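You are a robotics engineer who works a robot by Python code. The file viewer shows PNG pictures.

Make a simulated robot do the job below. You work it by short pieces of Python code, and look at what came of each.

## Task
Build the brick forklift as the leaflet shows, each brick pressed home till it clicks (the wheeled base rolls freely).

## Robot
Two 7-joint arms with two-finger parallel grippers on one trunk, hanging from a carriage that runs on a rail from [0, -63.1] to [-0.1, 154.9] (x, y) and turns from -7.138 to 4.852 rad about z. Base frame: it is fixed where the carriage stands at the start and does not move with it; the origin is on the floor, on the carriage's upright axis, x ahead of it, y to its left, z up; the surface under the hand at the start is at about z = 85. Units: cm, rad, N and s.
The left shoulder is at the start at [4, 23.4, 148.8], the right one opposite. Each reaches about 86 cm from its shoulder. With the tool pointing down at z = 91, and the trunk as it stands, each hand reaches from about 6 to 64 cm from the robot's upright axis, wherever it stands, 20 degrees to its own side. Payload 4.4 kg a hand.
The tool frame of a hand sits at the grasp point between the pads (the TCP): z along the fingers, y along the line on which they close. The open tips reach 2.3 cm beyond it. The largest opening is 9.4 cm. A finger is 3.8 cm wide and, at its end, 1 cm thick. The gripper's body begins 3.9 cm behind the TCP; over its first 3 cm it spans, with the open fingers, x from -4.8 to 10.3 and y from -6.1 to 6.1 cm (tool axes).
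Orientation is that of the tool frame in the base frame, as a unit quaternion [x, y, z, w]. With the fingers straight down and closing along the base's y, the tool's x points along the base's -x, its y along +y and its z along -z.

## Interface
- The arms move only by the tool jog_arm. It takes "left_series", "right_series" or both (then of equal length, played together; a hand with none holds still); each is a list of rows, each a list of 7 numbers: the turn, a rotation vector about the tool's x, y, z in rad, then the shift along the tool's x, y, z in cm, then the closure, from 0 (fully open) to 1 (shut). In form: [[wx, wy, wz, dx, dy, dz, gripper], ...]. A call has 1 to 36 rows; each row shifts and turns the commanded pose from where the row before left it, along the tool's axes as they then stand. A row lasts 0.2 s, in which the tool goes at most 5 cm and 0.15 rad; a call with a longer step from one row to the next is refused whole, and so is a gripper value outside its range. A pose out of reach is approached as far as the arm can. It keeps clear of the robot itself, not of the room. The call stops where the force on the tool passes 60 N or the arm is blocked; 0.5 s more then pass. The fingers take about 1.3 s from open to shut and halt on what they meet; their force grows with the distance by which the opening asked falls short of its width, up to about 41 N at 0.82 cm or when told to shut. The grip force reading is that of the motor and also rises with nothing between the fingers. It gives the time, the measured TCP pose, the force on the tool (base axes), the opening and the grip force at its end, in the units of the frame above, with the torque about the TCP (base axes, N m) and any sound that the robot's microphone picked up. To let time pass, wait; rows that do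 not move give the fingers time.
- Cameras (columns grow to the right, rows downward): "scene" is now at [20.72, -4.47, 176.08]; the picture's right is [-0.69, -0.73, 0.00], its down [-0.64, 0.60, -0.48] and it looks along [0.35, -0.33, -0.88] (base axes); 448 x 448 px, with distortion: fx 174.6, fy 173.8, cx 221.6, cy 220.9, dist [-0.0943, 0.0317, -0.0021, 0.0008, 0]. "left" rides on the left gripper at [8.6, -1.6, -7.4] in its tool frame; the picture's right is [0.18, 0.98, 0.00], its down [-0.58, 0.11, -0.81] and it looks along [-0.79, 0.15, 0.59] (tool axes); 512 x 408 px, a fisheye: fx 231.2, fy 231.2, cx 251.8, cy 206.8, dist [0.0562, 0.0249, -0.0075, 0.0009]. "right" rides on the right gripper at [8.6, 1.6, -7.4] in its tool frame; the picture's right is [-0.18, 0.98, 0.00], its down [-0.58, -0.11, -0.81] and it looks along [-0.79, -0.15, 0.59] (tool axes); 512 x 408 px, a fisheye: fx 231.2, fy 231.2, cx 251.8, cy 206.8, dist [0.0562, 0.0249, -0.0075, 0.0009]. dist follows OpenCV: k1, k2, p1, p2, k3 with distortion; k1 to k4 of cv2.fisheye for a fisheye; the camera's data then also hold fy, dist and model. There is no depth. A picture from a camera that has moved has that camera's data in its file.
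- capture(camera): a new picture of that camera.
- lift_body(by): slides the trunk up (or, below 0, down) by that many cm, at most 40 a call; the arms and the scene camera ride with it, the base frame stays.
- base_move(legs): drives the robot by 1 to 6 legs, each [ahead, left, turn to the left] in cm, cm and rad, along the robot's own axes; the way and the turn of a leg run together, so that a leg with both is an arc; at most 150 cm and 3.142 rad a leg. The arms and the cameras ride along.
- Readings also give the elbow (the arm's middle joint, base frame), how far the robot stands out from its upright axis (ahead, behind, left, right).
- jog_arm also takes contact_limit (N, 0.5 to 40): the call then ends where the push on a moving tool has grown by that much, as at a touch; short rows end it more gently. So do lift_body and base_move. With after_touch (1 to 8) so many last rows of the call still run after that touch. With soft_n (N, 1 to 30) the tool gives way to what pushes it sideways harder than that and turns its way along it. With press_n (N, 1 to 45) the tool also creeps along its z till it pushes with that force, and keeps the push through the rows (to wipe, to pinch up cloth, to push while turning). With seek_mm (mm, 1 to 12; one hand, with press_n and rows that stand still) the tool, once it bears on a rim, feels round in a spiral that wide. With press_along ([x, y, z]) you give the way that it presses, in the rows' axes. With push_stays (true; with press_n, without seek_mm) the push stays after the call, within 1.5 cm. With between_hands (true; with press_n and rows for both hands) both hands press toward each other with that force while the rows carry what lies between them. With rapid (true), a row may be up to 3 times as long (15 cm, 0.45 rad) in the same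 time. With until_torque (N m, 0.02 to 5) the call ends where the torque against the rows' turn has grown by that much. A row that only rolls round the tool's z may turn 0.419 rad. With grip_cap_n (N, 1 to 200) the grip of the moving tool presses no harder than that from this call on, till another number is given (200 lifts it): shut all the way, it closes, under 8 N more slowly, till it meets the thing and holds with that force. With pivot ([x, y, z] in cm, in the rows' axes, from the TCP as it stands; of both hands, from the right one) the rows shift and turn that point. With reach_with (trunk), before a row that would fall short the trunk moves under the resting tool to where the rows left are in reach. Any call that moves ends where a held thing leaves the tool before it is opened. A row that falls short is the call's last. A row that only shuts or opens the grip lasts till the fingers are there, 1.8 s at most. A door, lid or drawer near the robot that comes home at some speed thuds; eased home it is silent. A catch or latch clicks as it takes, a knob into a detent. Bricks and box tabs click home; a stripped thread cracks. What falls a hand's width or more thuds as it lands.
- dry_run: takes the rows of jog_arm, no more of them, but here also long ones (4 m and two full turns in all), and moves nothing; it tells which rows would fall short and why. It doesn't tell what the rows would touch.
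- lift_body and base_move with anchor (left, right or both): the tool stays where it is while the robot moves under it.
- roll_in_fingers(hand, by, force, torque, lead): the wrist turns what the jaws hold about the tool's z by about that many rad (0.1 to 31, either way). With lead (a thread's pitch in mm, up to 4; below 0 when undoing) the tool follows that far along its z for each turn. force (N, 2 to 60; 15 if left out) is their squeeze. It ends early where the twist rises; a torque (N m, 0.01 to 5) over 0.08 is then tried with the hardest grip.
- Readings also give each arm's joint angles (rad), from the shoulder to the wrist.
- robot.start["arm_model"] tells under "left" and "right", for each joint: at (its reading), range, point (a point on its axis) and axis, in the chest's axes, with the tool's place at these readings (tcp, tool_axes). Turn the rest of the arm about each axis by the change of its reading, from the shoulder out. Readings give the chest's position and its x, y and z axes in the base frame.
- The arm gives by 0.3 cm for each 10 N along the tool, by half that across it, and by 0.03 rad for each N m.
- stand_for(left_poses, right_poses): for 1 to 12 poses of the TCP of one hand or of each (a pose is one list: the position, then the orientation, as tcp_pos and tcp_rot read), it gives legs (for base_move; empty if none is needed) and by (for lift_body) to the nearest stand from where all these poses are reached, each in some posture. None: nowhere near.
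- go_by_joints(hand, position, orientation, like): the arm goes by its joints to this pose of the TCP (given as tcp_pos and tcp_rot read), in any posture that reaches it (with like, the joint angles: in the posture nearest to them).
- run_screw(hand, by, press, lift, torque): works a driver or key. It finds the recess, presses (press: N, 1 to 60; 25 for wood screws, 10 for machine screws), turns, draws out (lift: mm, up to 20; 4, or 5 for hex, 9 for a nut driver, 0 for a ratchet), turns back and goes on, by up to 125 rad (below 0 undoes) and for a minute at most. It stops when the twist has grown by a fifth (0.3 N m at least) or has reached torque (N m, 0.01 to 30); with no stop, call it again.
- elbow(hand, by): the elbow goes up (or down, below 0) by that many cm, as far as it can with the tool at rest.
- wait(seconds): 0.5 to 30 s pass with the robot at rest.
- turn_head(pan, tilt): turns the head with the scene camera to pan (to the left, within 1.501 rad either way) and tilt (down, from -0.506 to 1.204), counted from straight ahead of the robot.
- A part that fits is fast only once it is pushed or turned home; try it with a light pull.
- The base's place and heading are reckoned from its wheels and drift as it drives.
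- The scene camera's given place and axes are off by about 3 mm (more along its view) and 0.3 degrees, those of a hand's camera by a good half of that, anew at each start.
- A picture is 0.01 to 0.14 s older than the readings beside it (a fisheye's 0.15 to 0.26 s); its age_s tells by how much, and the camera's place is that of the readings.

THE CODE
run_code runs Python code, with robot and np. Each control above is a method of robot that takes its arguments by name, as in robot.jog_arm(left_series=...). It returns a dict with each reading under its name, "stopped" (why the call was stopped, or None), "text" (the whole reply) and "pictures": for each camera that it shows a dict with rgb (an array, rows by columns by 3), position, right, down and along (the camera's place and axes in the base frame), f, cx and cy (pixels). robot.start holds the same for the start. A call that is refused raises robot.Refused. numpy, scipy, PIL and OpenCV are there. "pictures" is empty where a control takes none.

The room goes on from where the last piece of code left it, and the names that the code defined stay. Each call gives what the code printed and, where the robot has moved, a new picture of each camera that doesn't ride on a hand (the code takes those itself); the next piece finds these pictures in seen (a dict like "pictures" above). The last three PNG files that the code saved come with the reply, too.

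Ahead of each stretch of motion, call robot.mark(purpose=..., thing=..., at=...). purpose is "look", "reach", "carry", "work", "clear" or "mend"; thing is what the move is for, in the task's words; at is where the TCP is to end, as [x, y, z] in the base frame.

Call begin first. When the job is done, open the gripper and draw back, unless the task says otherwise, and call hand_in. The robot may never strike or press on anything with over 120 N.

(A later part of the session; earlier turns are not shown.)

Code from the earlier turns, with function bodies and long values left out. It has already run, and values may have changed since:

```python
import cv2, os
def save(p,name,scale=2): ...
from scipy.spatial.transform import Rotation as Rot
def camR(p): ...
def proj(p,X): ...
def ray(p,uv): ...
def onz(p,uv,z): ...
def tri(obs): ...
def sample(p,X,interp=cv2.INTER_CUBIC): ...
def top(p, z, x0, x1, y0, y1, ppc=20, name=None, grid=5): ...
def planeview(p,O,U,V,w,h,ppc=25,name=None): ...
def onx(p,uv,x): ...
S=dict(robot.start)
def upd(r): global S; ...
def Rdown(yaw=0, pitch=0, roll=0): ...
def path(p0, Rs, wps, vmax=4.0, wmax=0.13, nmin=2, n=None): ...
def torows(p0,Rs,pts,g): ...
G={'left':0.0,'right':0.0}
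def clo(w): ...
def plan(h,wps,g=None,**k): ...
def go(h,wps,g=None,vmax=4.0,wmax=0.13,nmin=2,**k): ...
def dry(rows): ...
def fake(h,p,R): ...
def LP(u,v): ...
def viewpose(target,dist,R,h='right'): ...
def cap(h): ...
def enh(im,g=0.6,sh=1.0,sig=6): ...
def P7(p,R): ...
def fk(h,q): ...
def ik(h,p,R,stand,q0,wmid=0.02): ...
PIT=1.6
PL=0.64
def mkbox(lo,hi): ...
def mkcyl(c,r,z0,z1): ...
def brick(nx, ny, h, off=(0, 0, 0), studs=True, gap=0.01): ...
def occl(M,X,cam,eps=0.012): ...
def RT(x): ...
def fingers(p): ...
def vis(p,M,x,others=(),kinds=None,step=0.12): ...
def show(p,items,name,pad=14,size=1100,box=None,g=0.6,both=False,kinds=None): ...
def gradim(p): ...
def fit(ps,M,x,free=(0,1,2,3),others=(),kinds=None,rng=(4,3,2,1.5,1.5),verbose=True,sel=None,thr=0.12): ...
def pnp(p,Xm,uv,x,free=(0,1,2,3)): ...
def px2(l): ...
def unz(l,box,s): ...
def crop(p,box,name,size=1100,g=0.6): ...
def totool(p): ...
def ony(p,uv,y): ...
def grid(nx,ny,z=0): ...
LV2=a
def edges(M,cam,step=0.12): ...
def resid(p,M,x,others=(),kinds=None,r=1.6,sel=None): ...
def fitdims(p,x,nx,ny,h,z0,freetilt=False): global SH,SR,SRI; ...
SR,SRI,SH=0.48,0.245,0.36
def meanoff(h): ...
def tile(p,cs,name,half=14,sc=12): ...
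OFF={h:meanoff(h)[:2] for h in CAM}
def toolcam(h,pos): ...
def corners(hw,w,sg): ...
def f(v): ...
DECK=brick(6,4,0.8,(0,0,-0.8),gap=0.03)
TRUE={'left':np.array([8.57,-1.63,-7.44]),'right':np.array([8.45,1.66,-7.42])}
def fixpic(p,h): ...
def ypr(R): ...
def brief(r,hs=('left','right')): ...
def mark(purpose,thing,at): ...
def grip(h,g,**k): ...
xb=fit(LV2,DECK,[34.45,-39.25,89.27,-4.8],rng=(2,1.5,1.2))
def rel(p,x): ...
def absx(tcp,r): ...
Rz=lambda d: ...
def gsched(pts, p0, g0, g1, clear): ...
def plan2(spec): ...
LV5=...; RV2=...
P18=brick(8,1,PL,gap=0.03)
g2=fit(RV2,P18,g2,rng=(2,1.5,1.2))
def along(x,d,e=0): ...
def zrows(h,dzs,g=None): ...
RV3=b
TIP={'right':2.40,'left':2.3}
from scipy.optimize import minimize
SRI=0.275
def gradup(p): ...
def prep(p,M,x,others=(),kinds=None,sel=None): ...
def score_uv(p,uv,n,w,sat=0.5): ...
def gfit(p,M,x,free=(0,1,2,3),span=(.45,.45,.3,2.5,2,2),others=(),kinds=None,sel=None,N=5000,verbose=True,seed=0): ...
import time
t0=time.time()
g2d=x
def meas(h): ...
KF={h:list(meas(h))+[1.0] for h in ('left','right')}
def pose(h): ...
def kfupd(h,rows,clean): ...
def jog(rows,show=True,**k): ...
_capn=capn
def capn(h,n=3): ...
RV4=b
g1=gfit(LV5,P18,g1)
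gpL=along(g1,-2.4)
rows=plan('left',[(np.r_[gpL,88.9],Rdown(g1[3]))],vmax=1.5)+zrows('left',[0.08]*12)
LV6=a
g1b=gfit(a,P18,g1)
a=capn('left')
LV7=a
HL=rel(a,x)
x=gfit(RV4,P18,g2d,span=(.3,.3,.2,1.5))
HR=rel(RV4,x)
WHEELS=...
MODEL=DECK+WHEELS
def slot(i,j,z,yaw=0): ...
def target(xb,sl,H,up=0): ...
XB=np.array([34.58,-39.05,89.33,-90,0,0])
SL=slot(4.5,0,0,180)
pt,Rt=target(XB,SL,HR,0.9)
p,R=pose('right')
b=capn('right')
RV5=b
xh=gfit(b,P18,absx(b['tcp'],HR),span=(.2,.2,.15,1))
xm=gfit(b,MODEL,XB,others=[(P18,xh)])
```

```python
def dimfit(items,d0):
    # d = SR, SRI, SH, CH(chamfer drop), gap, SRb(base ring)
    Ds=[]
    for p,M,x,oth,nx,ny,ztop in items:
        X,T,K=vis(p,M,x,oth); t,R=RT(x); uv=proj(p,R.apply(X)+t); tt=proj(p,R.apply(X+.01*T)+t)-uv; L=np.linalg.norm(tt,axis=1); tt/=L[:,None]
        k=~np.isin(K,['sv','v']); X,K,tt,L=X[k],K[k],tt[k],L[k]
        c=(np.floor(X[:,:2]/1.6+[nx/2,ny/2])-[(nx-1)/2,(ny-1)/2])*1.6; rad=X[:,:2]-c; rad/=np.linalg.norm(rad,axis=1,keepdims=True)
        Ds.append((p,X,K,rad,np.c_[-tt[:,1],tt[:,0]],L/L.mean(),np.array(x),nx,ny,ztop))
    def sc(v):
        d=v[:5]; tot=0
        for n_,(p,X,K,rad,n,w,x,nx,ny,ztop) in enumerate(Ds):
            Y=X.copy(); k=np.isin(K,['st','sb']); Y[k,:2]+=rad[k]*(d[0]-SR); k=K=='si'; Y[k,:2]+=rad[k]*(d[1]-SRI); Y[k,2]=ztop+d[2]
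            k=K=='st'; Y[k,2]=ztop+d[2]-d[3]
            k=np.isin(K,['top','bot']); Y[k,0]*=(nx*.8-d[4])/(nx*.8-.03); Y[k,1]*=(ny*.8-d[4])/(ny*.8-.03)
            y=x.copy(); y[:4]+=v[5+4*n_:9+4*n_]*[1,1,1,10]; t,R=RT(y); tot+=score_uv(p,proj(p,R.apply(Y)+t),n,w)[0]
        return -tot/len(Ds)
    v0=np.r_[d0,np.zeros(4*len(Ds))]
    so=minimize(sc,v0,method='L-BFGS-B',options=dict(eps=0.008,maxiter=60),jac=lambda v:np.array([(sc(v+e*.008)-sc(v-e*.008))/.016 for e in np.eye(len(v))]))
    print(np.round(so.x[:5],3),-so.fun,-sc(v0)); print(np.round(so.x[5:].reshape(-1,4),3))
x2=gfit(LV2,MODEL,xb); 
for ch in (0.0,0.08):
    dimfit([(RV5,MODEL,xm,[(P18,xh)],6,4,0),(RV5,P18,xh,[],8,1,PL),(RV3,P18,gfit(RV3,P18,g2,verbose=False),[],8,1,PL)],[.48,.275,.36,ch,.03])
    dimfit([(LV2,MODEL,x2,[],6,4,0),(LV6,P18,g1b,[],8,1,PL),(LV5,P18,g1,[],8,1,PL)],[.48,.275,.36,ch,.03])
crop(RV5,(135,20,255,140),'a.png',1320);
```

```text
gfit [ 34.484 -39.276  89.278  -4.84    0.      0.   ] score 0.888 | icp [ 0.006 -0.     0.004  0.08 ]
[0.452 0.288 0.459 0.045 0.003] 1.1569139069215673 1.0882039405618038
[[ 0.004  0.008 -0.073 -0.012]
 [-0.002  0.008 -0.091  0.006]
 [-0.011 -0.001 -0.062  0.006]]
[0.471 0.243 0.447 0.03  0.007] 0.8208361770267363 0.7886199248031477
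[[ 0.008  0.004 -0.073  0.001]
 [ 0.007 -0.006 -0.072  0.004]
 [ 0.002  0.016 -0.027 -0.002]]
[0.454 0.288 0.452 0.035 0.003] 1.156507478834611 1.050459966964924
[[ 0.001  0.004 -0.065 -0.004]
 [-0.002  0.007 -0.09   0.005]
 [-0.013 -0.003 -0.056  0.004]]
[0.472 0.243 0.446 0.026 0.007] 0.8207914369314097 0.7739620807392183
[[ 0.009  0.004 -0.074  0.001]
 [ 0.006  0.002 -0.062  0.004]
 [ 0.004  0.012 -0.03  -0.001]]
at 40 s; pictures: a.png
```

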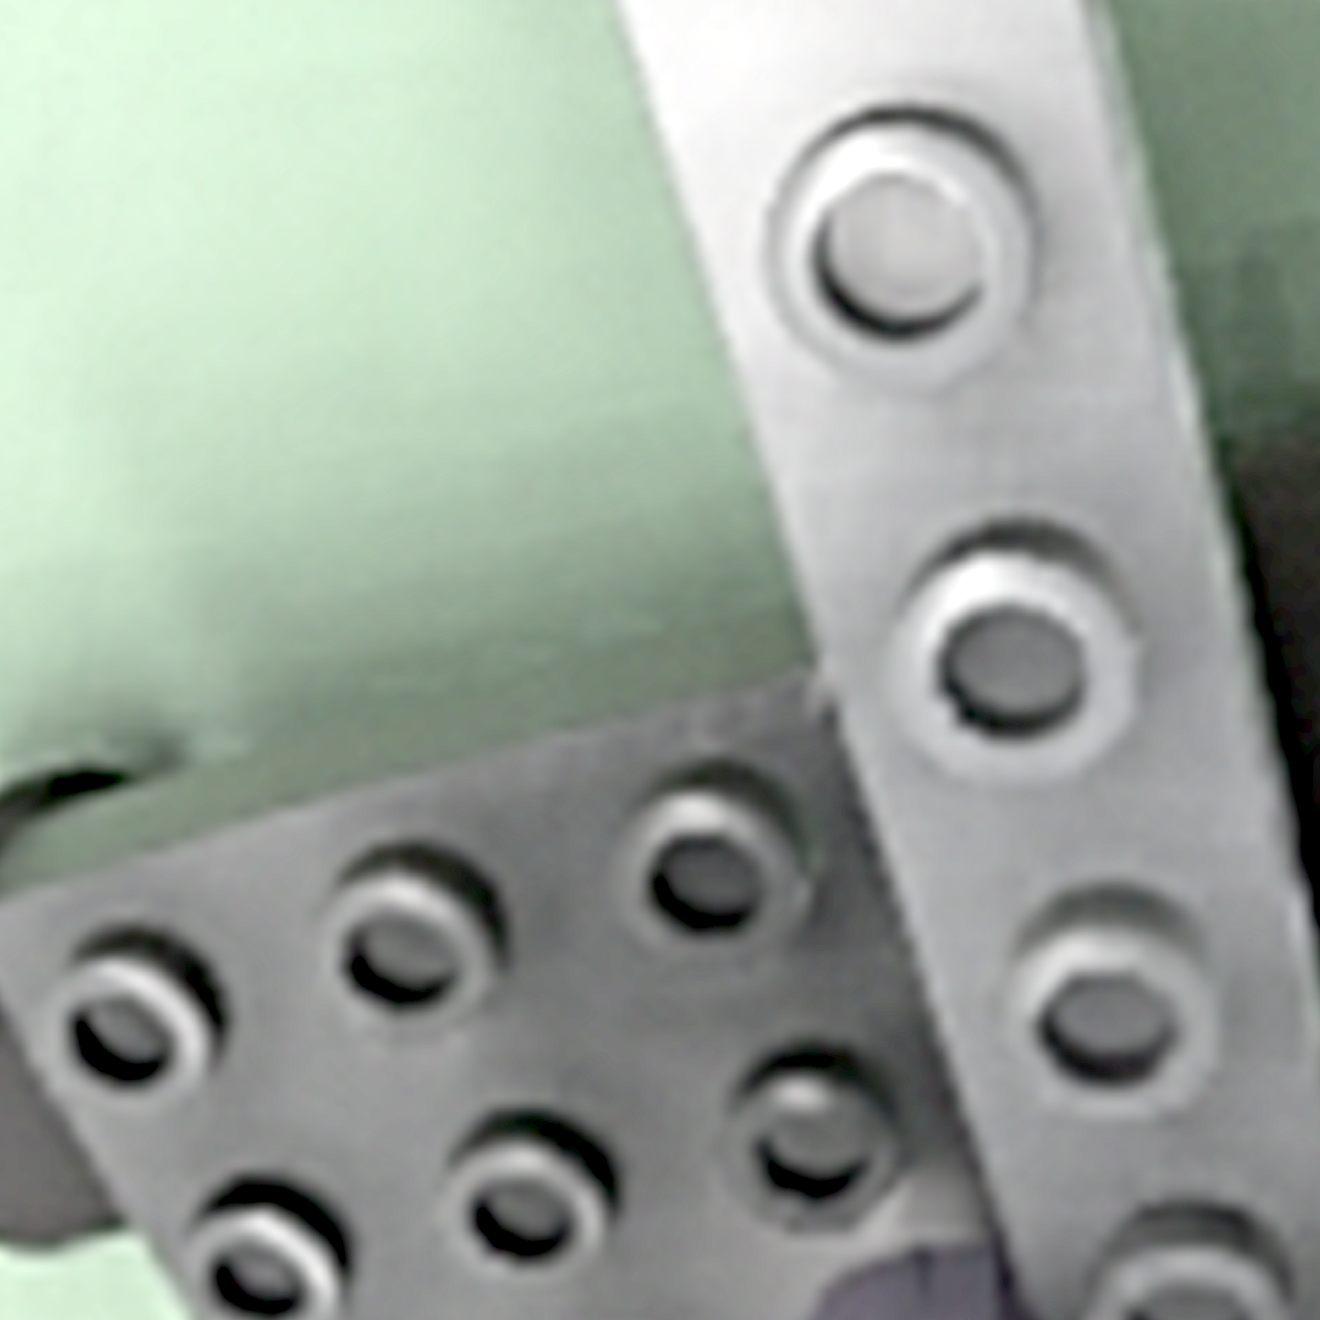

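```python
SR,SRI,SH=0.462,0.27,0.45
P18=brick(8,1,PL); P14=brick(4,1,PL); B24=brick(4,2,1.92); ROOF=brick(6,4,PL)
DECK=brick(6,4,0.8,(0,0,-0.8)); MODEL=DECK+WHEELS
sp=(.15,.15,.15,.8)
TIP['right']=rel(RV3,gfit(RV3,P18,g2,span=(.3,.3,.2,1)))[0][2]; TIP['left']=rel(LV6,gfit(LV6,P18,g1b,span=sp))[0][2]; print(TIP)
HL=rel(LV7,gfit(LV7,P18,absx(LV7['tcp'],HL),span=sp)); print(HL[0])
xh=gfit(b,P18,xh,span=sp); HR=rel(b,xh); print(HR[0]); xm=gfit(b,MODEL,xm,others=[(P18,xh)],span=sp)
def err(xm,xh,sl):
    t,R=RT(xm); a,B=RT(xh); d=R.inv().apply(a-t)-sl[0]; e=((R*sl[1]).inv()*B).as_euler('ZYX',degrees=True)
    print('piece off its slot (i,j,up)',np.round(d,3),'ypr',np.round(e,2)); return d,e
err(xm,xh,SL)
pt,Rt=target(xm,SL,HR,0.68)
r=go('right',[(pt,Rt)],vmax=.3)
b=capn('right'); RV6=b
xh=gfit(b,P18,absx(b['tcp'],HR),span=sp); print(rel(b,xh)[0]); xm=gfit(b,MODEL,xm,others=[(P18,xh)],span=sp); err(xm,xh,SL)
show(b,[(MODEL,xm),(P18,xh)],'a.png',size=1100,pad=10);
```

```text
gfit [ 26.413 -50.158  86.062  33.159   0.      0.   ] score 1.010 | icp [ 0.008 -0.001 -0.007 -0.059]
gfit [ 17.381  -3.312  86.095 -90.085   0.      0.   ] score 0.741 | icp [-0.011  0.014  0.036 -0.199]
{'right': np.float64(2.5247401460328764), 'left': np.float64(2.4229311762202714)}
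gfit [ 17.265  -3.182  86.125 -89.804   0.      0.   ] score 0.617 | icp [-0.007 -0.008  0.01  -0.263]
[-2.25784018 -0.02163986  2.79808898]
gfit [ 32.165 -42.325  90.1    89.905   0.025  -0.057] score 1.206 | icp [ 0.013  0.002 -0.012 -0.077]
[ 2.365141   -0.04514061  2.88199818]
gfit [ 34.964 -39.35   89.028 -90.064   0.      0.   ] score 1.125 | icp [-0.008 -0.004  0.012  0.079]
piece off its slot (i,j,up) [-0.227 -0.387  1.06 ] ypr [-0.11  0.03 -0.06]
t 40.5 stopped None
right [ 32.47 -40.1   92.63] ypr [89.76  0.26  0.03] F [0.4, 0.0, -0.7] T [0.01, 0.01, 0.04] open 1.5 grip 20.2
gfit [ 32.508 -42.477  89.759  89.779  -0.033  -0.074] score 1.148 | icp [ 0.004 -0.001 -0.004  0.015]
[ 2.36305678 -0.05232469  2.8821428 ]
gfit [ 34.908 -39.288  89.22  -89.965   0.      0.   ] score 1.102 | icp [-0.011 -0.014  0.028 -0.048]
piece off its slot (i,j,up) [-0.018  0.008  0.523] ypr [-0.22 -0.03 -0.07]
at 41 s; pictures: scene, a.png
```

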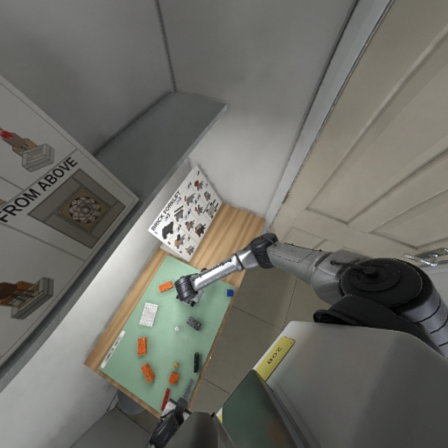

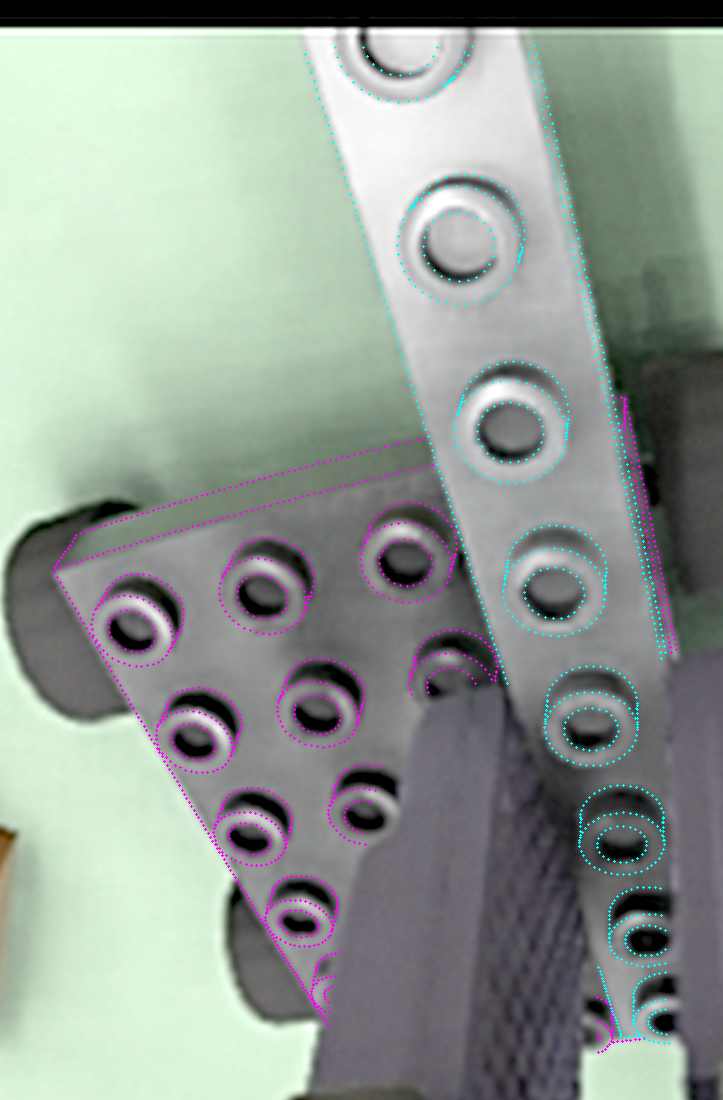

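```python
b2=capn('right'); print(np.abs(b2['f32']-b['f32']).mean(),b2['age_s'])
mark('work','grey 1x8 plate',pose('right')[0]-[0,0,0.52])
rows=[[0,0,-0.003,0.018,0.008,0.05,1.0]]+zrows('right',[0.08]*10)
r=jog({'right':rows},contact_limit=4)
b=capn('right'); RV7=b
xh=gfit(b,P18,absx(b['tcp'],HR),span=sp); print(rel(b,xh)[0]); xm=gfit(b,MODEL,xm,others=[(P18,xh)],span=(.3,.3,.3,1)); err(xm,xh,SL)
show(b,[(MODEL,xm),(P18,xh)],'a.png',size=1100,pad=10);
```

```text
3.7830746 0.249
t 42.3 stopped stopped in row 6 (right hand): the force on the tool changed by as much as was asked; the commanded pose now lies on the row's line, as far along as the tool got
right [ 32.54 -40.11  92.45] ypr [90.21  0.3  -0.01] F [0.0, -0.8, 0.1] T [0.02, 0.0, -0.02] open 1.5 grip 19.8
  >> stopped in row 6 (right hand) the force on the tool changed by as much as was asked; the commanded pose now lies on the row's line, as far along as the tool got
gfit [ 32.595 -42.492  89.58   90.236   0.015  -0.114] score 1.167 | icp [ 0.005 -0.    -0.003 -0.011]
[ 2.36431822 -0.0513536   2.87935719]
gfit [ 34.983 -39.274  89.269 -89.776   0.      0.   ] score 1.120 | icp [-0.016 -0.013  0.018  0.075]
piece off its slot (i,j,up) [0.001 0.008 0.3  ] ypr [-0.03  0.01 -0.11]
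at 42 s; pictures: scene, a.png
```

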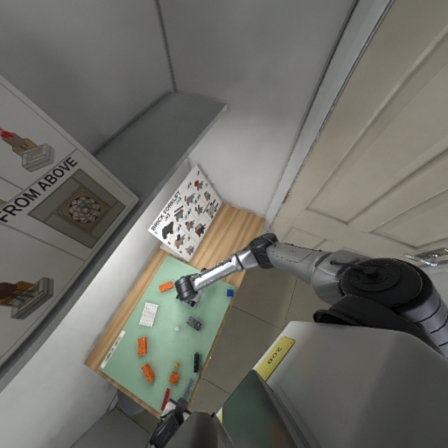

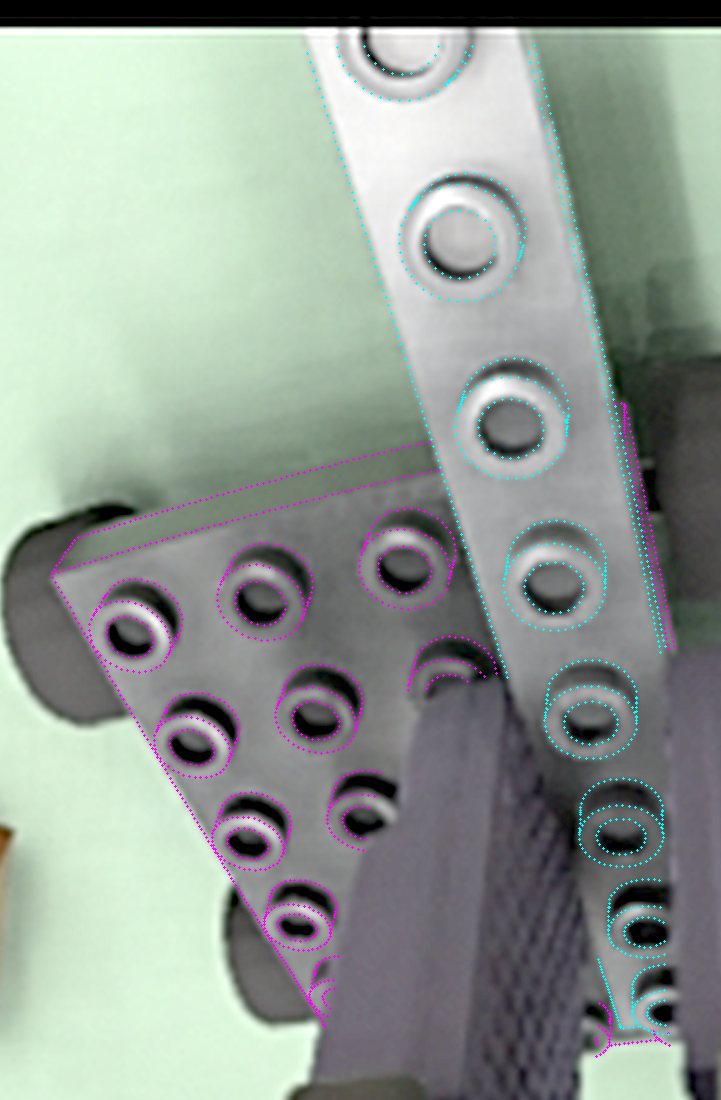

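```python
r=jog({'right':zrows('right',[0.0]+[0.15]*8)},contact_limit=28,grip_cap_n=35)
print(r['text'])
b=capn('right'); RV8=b
xh=gfit(b,P18,absx(b['tcp'],HR),span=(.2,.2,.4,1)); print(rel(b,xh)[0]); xm=gfit(b,MODEL,xm,others=[(P18,xh)],span=(.3,.3,.4,1)); err(xm,xh,SL)
show(b,[(MODEL,xm),(P18,xh)],'a.png',size=1100,pad=10);
```

```text
t 44.3 stopped None
right [ 32.55 -40.02  92.08] ypr [90.23  0.07 -0.1 ] F [-8.2, 0.6, 25.7] T [0.05, -0.03, -0.04] open 1.46 grip 40.6
clock: 44.3
left_tcp_pos: [17.39, -1.17, 89.01]
left_tcp_rot: [0.707, 0.708, -0.003, 0.002]
left_wrist_force: [-0.4, 0.4, 0.7]
left_torque: [-0.05, 0.01, 0.02]
left_opening: 1.51
left_grasp_force: 19.4
left_joint angles: [0.257, 1.018, -1.817, 1.962, 0.058, -0.922, 0.48]
left_elbow: [28.47, 20.7, 127.06]
right_tcp_pos: [32.56, -39.95, 92.1]
right_tcp_rot: [0.708, -0.706, 0.001, 0.0]
right_wrist_force: [-8.2, 0.6, 25.7]
right_torque: [0.05, -0.03, -0.04]
right_opening: 1.46
right_grasp_force: 40.6
right_joint angles: [0.552, 0.255, -1.415, 1.477, 0.597, -1.361, -0.71]
right_elbow: [10.74, -62.43, 117.37]
right joints allow a turn about the tool's z of: [3.491, -2.967]
trunk travel left (down, up): [-62.6, 14.4]
robot x, y, heading: [0.09, -25.92, -0.381]
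stands out: [40.8, 9.4, 61.2, 37.0]
chest position: [0.03, -25.88, 148.87]
chest axes: [[0.9268, -0.3756, -0.0002], [0.3756, 0.9268, -0.0004], [0.0003, 0.0003, 1.0]]
head pan, tilt: [-0.759, 1.072]
gfit [ 32.608 -42.39   89.205  90.248  -0.221  -0.208] score 1.185 | icp [ 0.005 -0.003 -0.001  0.03 ]
[ 2.36586044 -0.04861903  2.87730629]
gfit [ 35.012 -39.152  89.128 -89.661   0.      0.   ] score 1.132 | icp [-0.012 -0.005  0.021  0.014]
piece off its slot (i,j,up) [ 0.022 -0.015  0.066] ypr [-0.08 -0.22 -0.21]
at 44 s; pictures: scene, a.png
```

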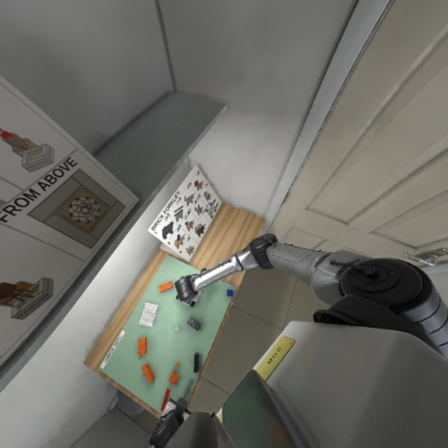

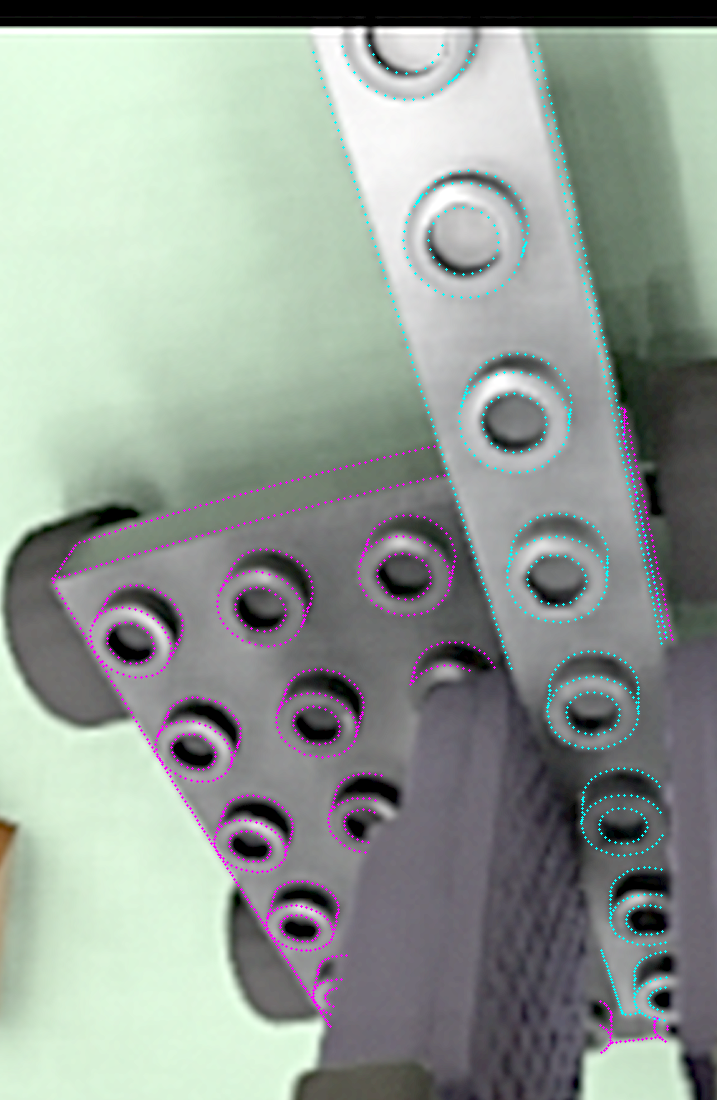

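```python
mark('work','grey 1x8 plate',pose('right')[0]+[0,0,0.25])
g=clo(1.95)
r=jog({'right':zrows('right',[-0.45,-0.42])+zrows('right',[0,-0.45],g)+zrows('right',[0],1.0)},grip_cap_n=12)
b=capn('right'); RV9=b
xh=gfit(b,P18,xh,span=(.2,.2,.4,1)); print(rel(b,xh)[0]); xm=gfit(b,MODEL,xm,others=[(P18,xh)],span=(.3,.3,.4,1)); err(xm,xh,SL)
show(b,[(MODEL,xm),(P18,xh)],'a.png',size=900,pad=10,both=True);
```

```text
t 46.5 stopped None
right [ 32.61 -40.04  92.61] ypr [90.23  0.05  0.08] F [-0.5, -0.1, -0.8] T [0.03, -0.04, -0.03] open 0.89 grip 14.1
gfit [ 32.678 -42.304  89.311  90.006  -0.221  -0.208] score 1.182 | icp [ 0.011  0.026 -0.052 -0.014]
[ 2.24787169 -0.06463825  3.32554267]
gfit [ 35.082 -39.056  89.221 -89.697   0.      0.   ] score 1.138 | icp [-0.016 -0.004  0.028  0.137]
piece off its slot (i,j,up) [ 0.017 -0.011  0.051] ypr [-0.37 -0.22 -0.21]
at 47 s; pictures: scene, a.png
```

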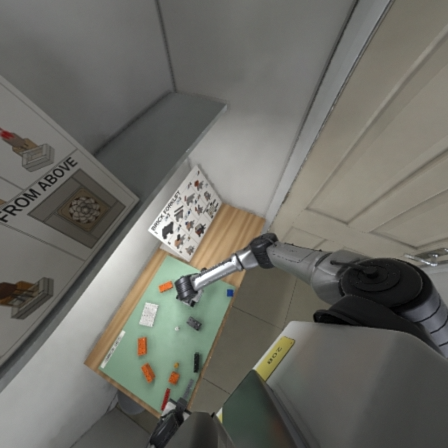

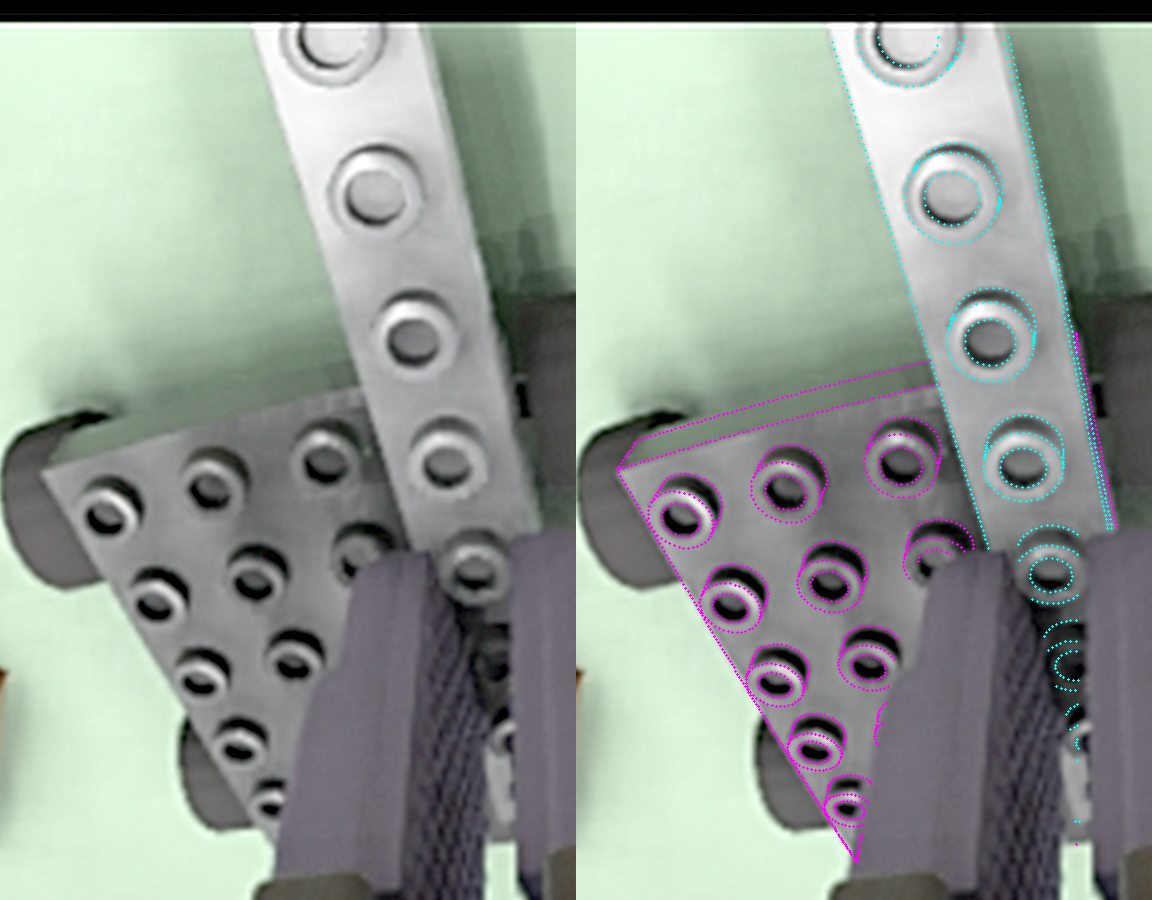

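```python
r=jog({'right':zrows('right',[0.15]*8)},contact_limit=30)
print([k for k in r if k not in robot.start])
b=capn('right'); RV10=b
xh=gfit(b,P18,xh,span=(.2,.2,.4,1)); print(rel(b,xh)[0]); xm=gfit(b,MODEL,xm,others=[(P18,xh)],span=(.3,.3,.4,1)); err(xm,xh,SL)
```

```text
t 48.4 stopped None
right [ 32.62 -40.05  92.38] ypr [90.28 -0.08  0.17] F [-6.5, 0.0, 27.5] T [-0.01, 0.16, -0.02] open 0.89 grip 14.0
  >> heard click
["right joints allow a turn about the tool's z of", 'heard']
gfit [ 32.672 -42.286  89.214  90.422  -0.221  -0.208] score 1.195 | icp [ 0.018  0.005 -0.018 -0.263]
[ 2.23503242 -0.05820599  3.1677018 ]
gfit [ 35.07  -39.078  89.22  -89.573   0.      0.   ] score 1.130 | icp [-0.008 -0.002  0.019  0.052]
piece off its slot (i,j,up) [-0.015 -0.011 -0.025] ypr [-0.16 -0.22 -0.21]
at 48 s; pictures: scene
```

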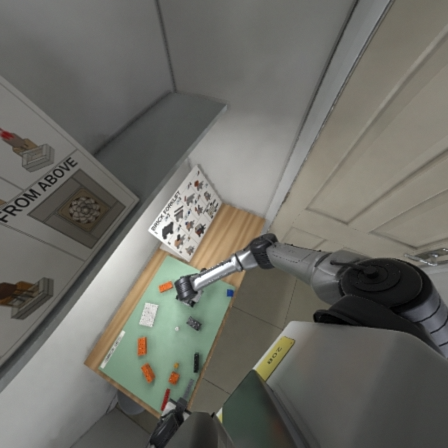

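```python
def moved(M,sl):
    out=[]; t,R=sl
    for m in M:
        m=dict(m)
        if m['t']=='box':
            a,b_=R.apply(m['lo'])+t,R.apply(m['hi'])+t; m['lo'],m['hi']=np.minimum(a,b_),np.maximum(a,b_)
        elif m['t']=='cyl':
            m['c']=(R.apply(np.r_[m['c'],0])+t)[:2]; m['z0']+=t[2]; m['z1']+=t[2]
        else: m['a']=R.apply(m['a'])+t; m['b']=R.apply(m['b'])+t
        out.append(m)
    return out
MODEL=MODEL+moved(P18,SL); XR=xm.copy()
def holdpose(xm,back=0,th=48):
    t,R=RT(xm); Rt=Rdown(xm[3]+180,th); tip=t+R.apply([8.2,0,0])
    return tip-Rt.apply([0,0,2.3+back]),Rt
mark('clear','grey 1x8 plate',holdpose(XR,6)[0])
r=jog({'right':zrows('right',[-0.5,-0.42])+zrows('right',[0],clo(2.2)),
       'left':zrows('left',[0],clo(1.95))+zrows('left',[-0.31],clo(1.95))+zrows('left',[0],1.0)},grip_cap_n=20)
p,R=pose('right'); ph,Rh=holdpose(XR,6); print(ph)
pts=path(p,R,[(p+[0,0,2.2],R),((33.8,-47,96.5),Rdown(90.3,20)),(ph,Rh)])
rows=torows(p,R,pts,gsched(pts,p,G['right'],clo(8.0),1.5))
t=robot.dry_run(right_series=rows)['text']; print(t)
if 'every row is in reach' in t: r=jog({'right':rows})
a=capn('left'); LV8=a; x=gfit(a,P18,g1b,span=(.3,.3,.2,1.5)); HL=rel(a,x); print(HL[0]); show(a,[(P18,x)],'a.png',size=900,pad=30,both=True)
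b=capn('right'); RV11=b; save(b,'b.png')
```

```text
t 50.2 stopped None
right [ 32.54 -40.11  92.27] ypr [90.27  0.06 -0.01] F [1.2, -1.0, -0.5] T [0.02, 0.0, 0.0] open 2.19 grip 0.1
left [17.32 -0.95 89.23] ypr [-89.95  -0.17  -0.01] F [-0.3, -0.9, 0.3] T [-0.01, -0.02, -0.01] open 0.89 grip 20.5
[ 35.17992333 -53.44698987  94.78343933]
every row is in reach
t 52.3 stopped None
right [ 35.14 -53.45  94.77] ypr [ 90.06 -47.91   0.39] F [-0.3, 0.4, -1.0] T [0.01, -0.01, -0.01] open 8.0 grip 0.0
gfit [ 17.303  -3.334  86.082 -89.863   0.      0.   ] score 0.594 | icp [ 0.011 -0.035 -0.052 -0.132]
[-2.38723225 -0.01510577  3.18479854]
at 52 s; pictures: scene, a.png, b.png
```

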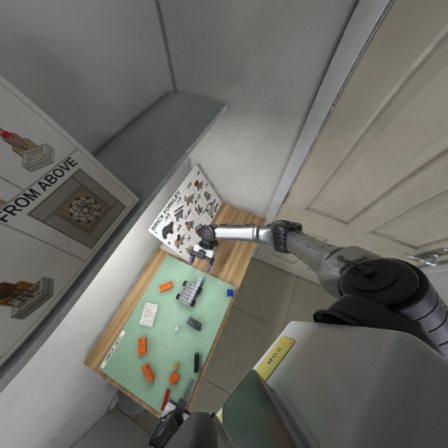

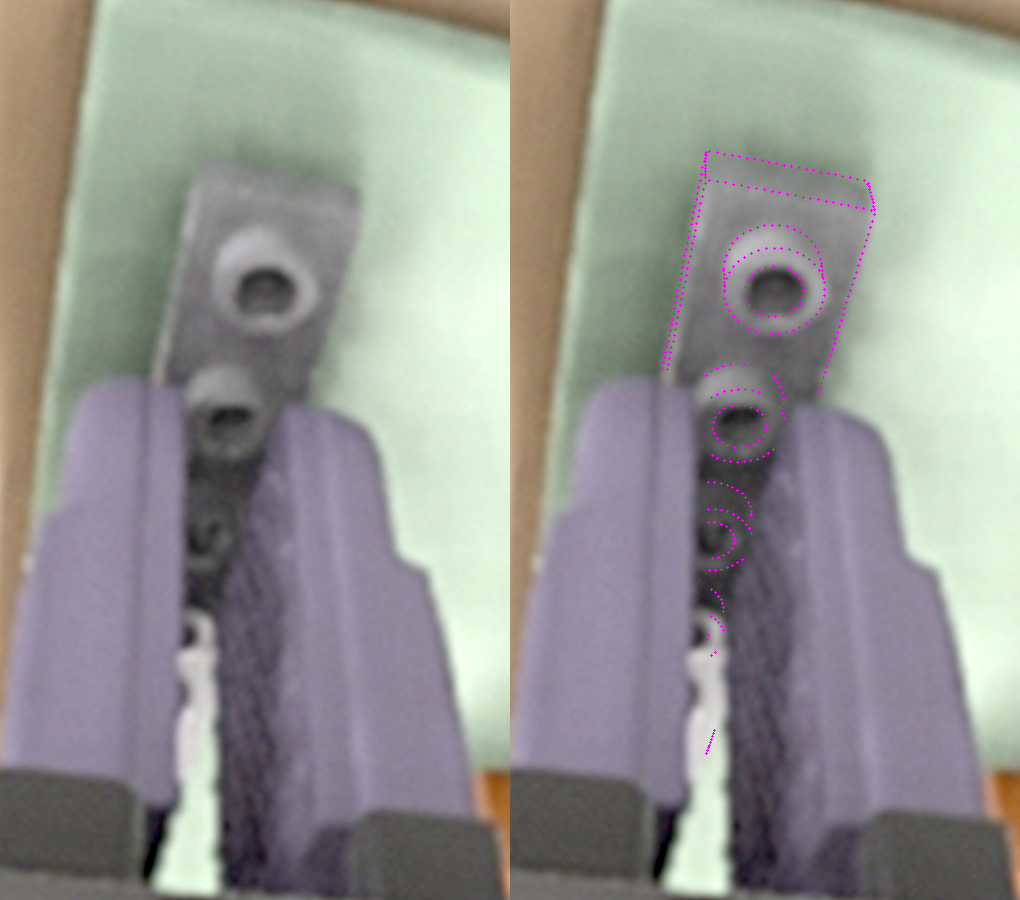

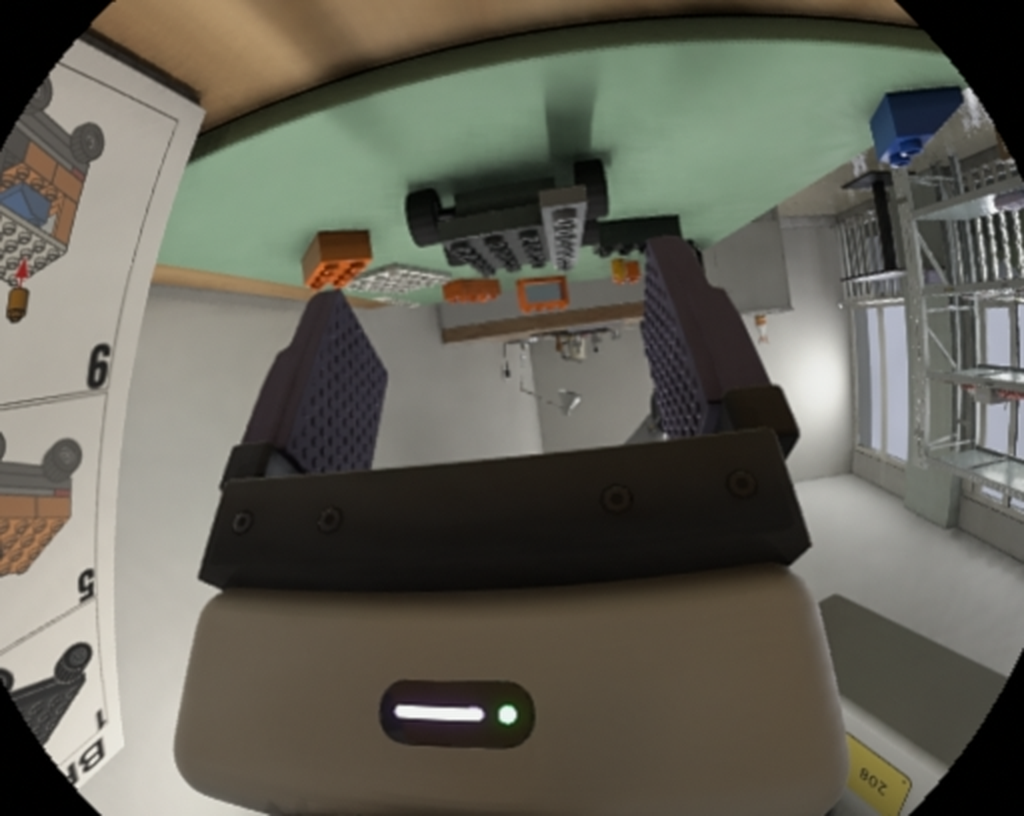

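```python
HL=(np.array([-2.375,-0.015,3.14]),HL[1])
XB=np.array([34.69,-38.8,89.26,-89.6,0,0]); SL=slot(4.5,3,0)
pt,Rt=target(XB,SL,HL,0.95); print(pt,ypr(Rt))
p,R=pose('left')
rows=plan('left',[(p+[0,0,3.5],R),((21,-7,96),R),((34,-33,96),Rt),(pt+[0,0,1.0],Rt),(pt,Rt)]); rows+=zrows('left',[0])
t=robot.dry_run(left_series=rows)['text']; print(t)
if 'every row is in reach' in t:
    mark('carry','grey 1x8 plate',pt)
    r=jog({'left':rows})
    a=capn('left'); LV9=a; save(a,'b.png')
    xh=gfit(a,P18,absx(a['tcp'],HL),span=sp); print(rel(a,xh)[0])
    xm=gfit(a,MODEL,XB,others=[(P18,xh)]); err(xm,absx(a['tcp'],HL),SL)
    show(a,[(MODEL,xm),(P18,absx(a['tcp'],HL))],'a.png',size=1200,pad=10,g=.5);
```

```text
[ 37.11213018 -39.59899165  93.34307483] [-89.62219492  -0.16667932  -0.01039426]
every row is in reach
t 55.7 stopped None
left [ 37.17 -39.67  93.42] ypr [-89.56  -0.29  -0.14] F [-0.3, 0.3, 1.1] T [0.0, 0.0, 0.0] open 0.89 grip 20.6
gfit [ 37.122 -42.186  90.091 -89.987  -0.122  -0.133] score 0.886 | icp [0.009 0.073 0.109 0.093]
[-2.46276545 -0.05182421  3.28341108]
gfit [ 34.818 -39.018  89.276 -89.768   0.      0.   ] score 0.825 | icp [ 0.006  0.019  0.045 -0.038]
piece off its slot (i,j,up) [-0.139 -0.069  0.989] ypr [ 0.25 -0.12 -0.13]
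at 56 s; pictures: scene, b.png, a.png
```

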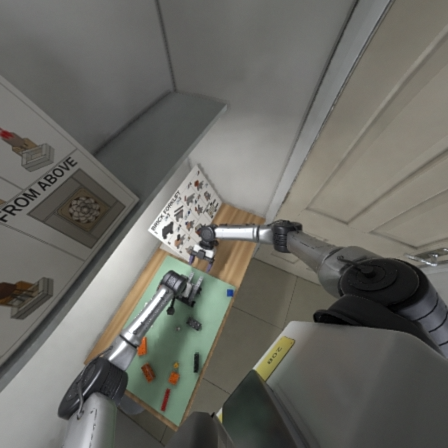

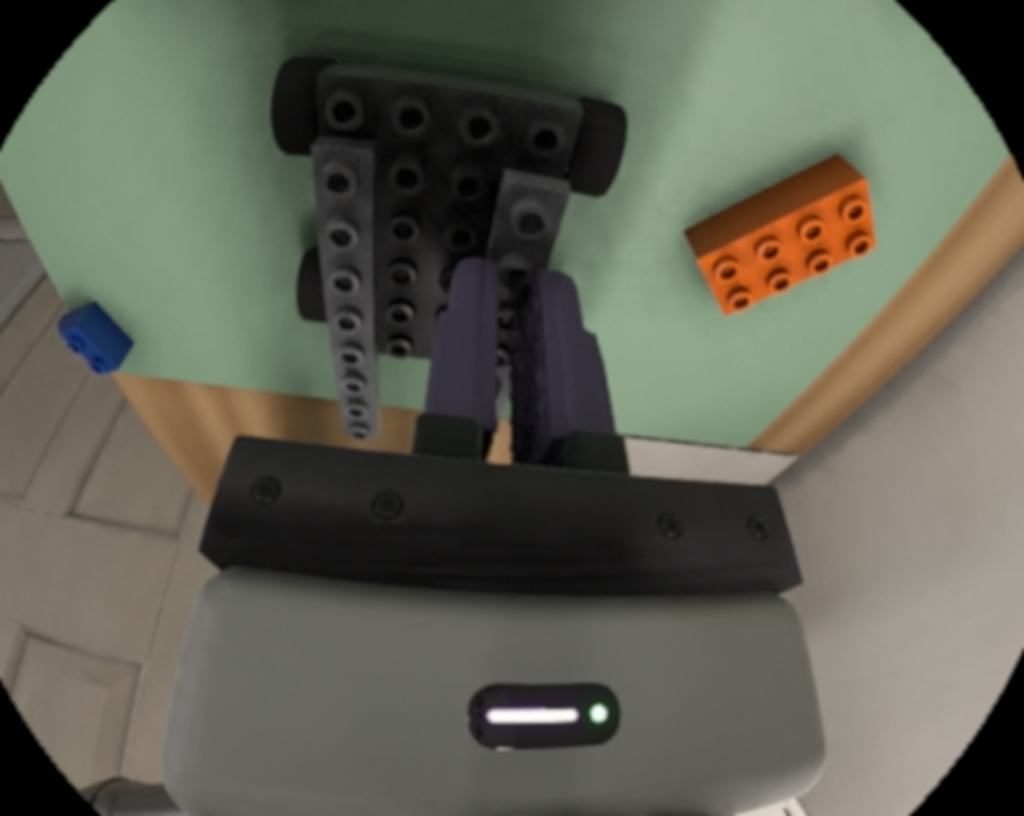

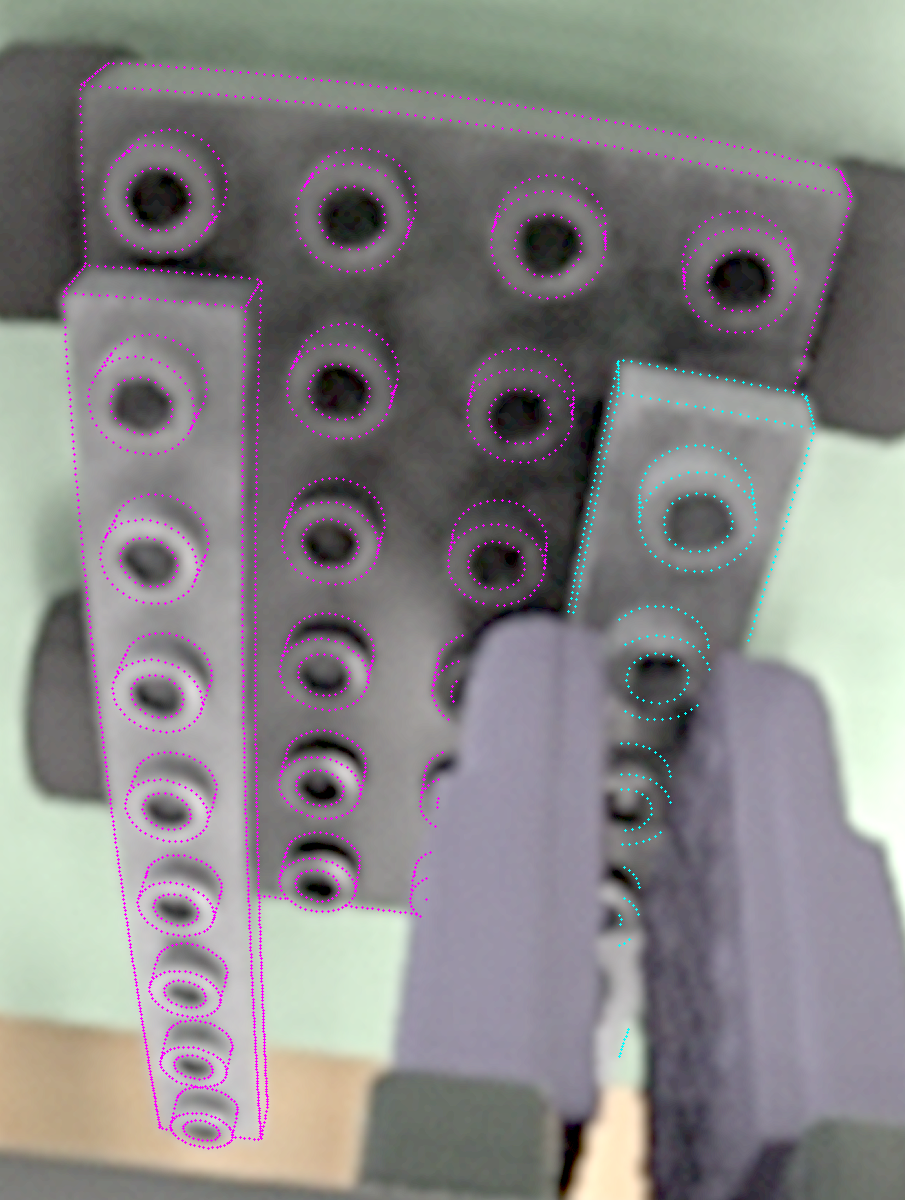

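```python
SRI=0.25
xh=gfit(a,P18,absx(a['tcp'],HL),free=(0,1),span=sp); HL=rel(a,xh); print(HL[0])
xm=gfit(a,MODEL,xm,others=[(P18,xh)],span=sp); err(xm,xh,SL)
b=capn('right'); xr=gfit(b,MODEL,XR,span=(.3,.3,.2,1.5)); 
xh2=gfit(b,P18,np.r_[xh[:3]+xr[:3]-xm[:3],xh[3:]],others=[(MODEL,xr)],span=(.3,.3,.2,1.5),sel=lambda X,K:X[:,0]>0); err(xr,xh2,SL)
show(b,[(MODEL,xr),(P18,xh2)],'b.png',size=1000,pad=10,both=True,g=.45)
def lower(h,xm,sl,H,lim=4,extra=0.25):
    pt,Rt=target(xm,sl,H,0.62)
    rows=plan(h,[(pt,Rt)],vmax=.45)+zrows(h,[0.1]*int(round((0.62+extra)/0.1)))
    return jog({h:rows},contact_limit=lim)
mark('work','grey 1x8 plate',target(xm,SL,HL,0)[0])
r=lower('left',xm,SL,HL)
a=capn('left'); xh=absx(a['tcp'],HL); xm=gfit(a,MODEL,xm,others=[(P18,xh)],span=(.3,.3,.3,1)); err(xm,xh,SL)
show(a,[(MODEL,xm),(P18,xh)],'a.png',size=900,pad=10,g=.5);
```

```text
gfit [ 37.143 -42.074  90.288 -89.533  -0.122  -0.133] score 0.868 | icp [0.005 0.009]
[-2.3839381  -0.03185993  3.14008708]
gfit [ 34.819 -39.012  89.29  -89.775   0.      0.   ] score 0.815 | icp [ 0.007  0.022  0.039 -0.011]
piece off its slot (i,j,up) [-0.123 -0.088  0.978] ypr [ 0.25 -0.12 -0.13]
gfit [ 35.098 -38.517  89.1   -90.075   0.      0.   ] score 0.568 | icp [-0.036 -0.377  0.032  0.399]
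gfit [ 37.45  -42.033  90.198 -90.159  -0.122  -0.133] score 0.823 | icp [-0.05  -0.2    0.029 -0.026]
piece off its slot (i,j,up) [ 0.232 -0.062  1.097] ypr [-0.3  -0.12 -0.13]
t 57.5 stopped stopped in row 7 (left hand): the force on the tool changed by as much as was asked; the commanded pose now lies on the row's line, as far along as the tool got
left [ 37.18 -39.88  92.7 ] ypr [-90.04  -0.23  -0.24] F [-0.7, 0.4, -0.6] T [-0.01, 0.0, 0.01] open 0.89 grip 20.7
  >> stopped in row 7 (left hand) the force on the tool changed by as much as was asked; the commanded pose now lies on the row's line, as far along as the tool got
gfit [ 34.768 -39.096  89.151 -90.042   0.      0.   ] score 0.816 | icp [0.013 0.023 0.041 0.004]
piece off its slot (i,j,up) [-0.013 -0.042  0.402] ypr [ 0.02 -0.06 -0.23]
at 58 s; pictures: scene, b.png, a.png
```

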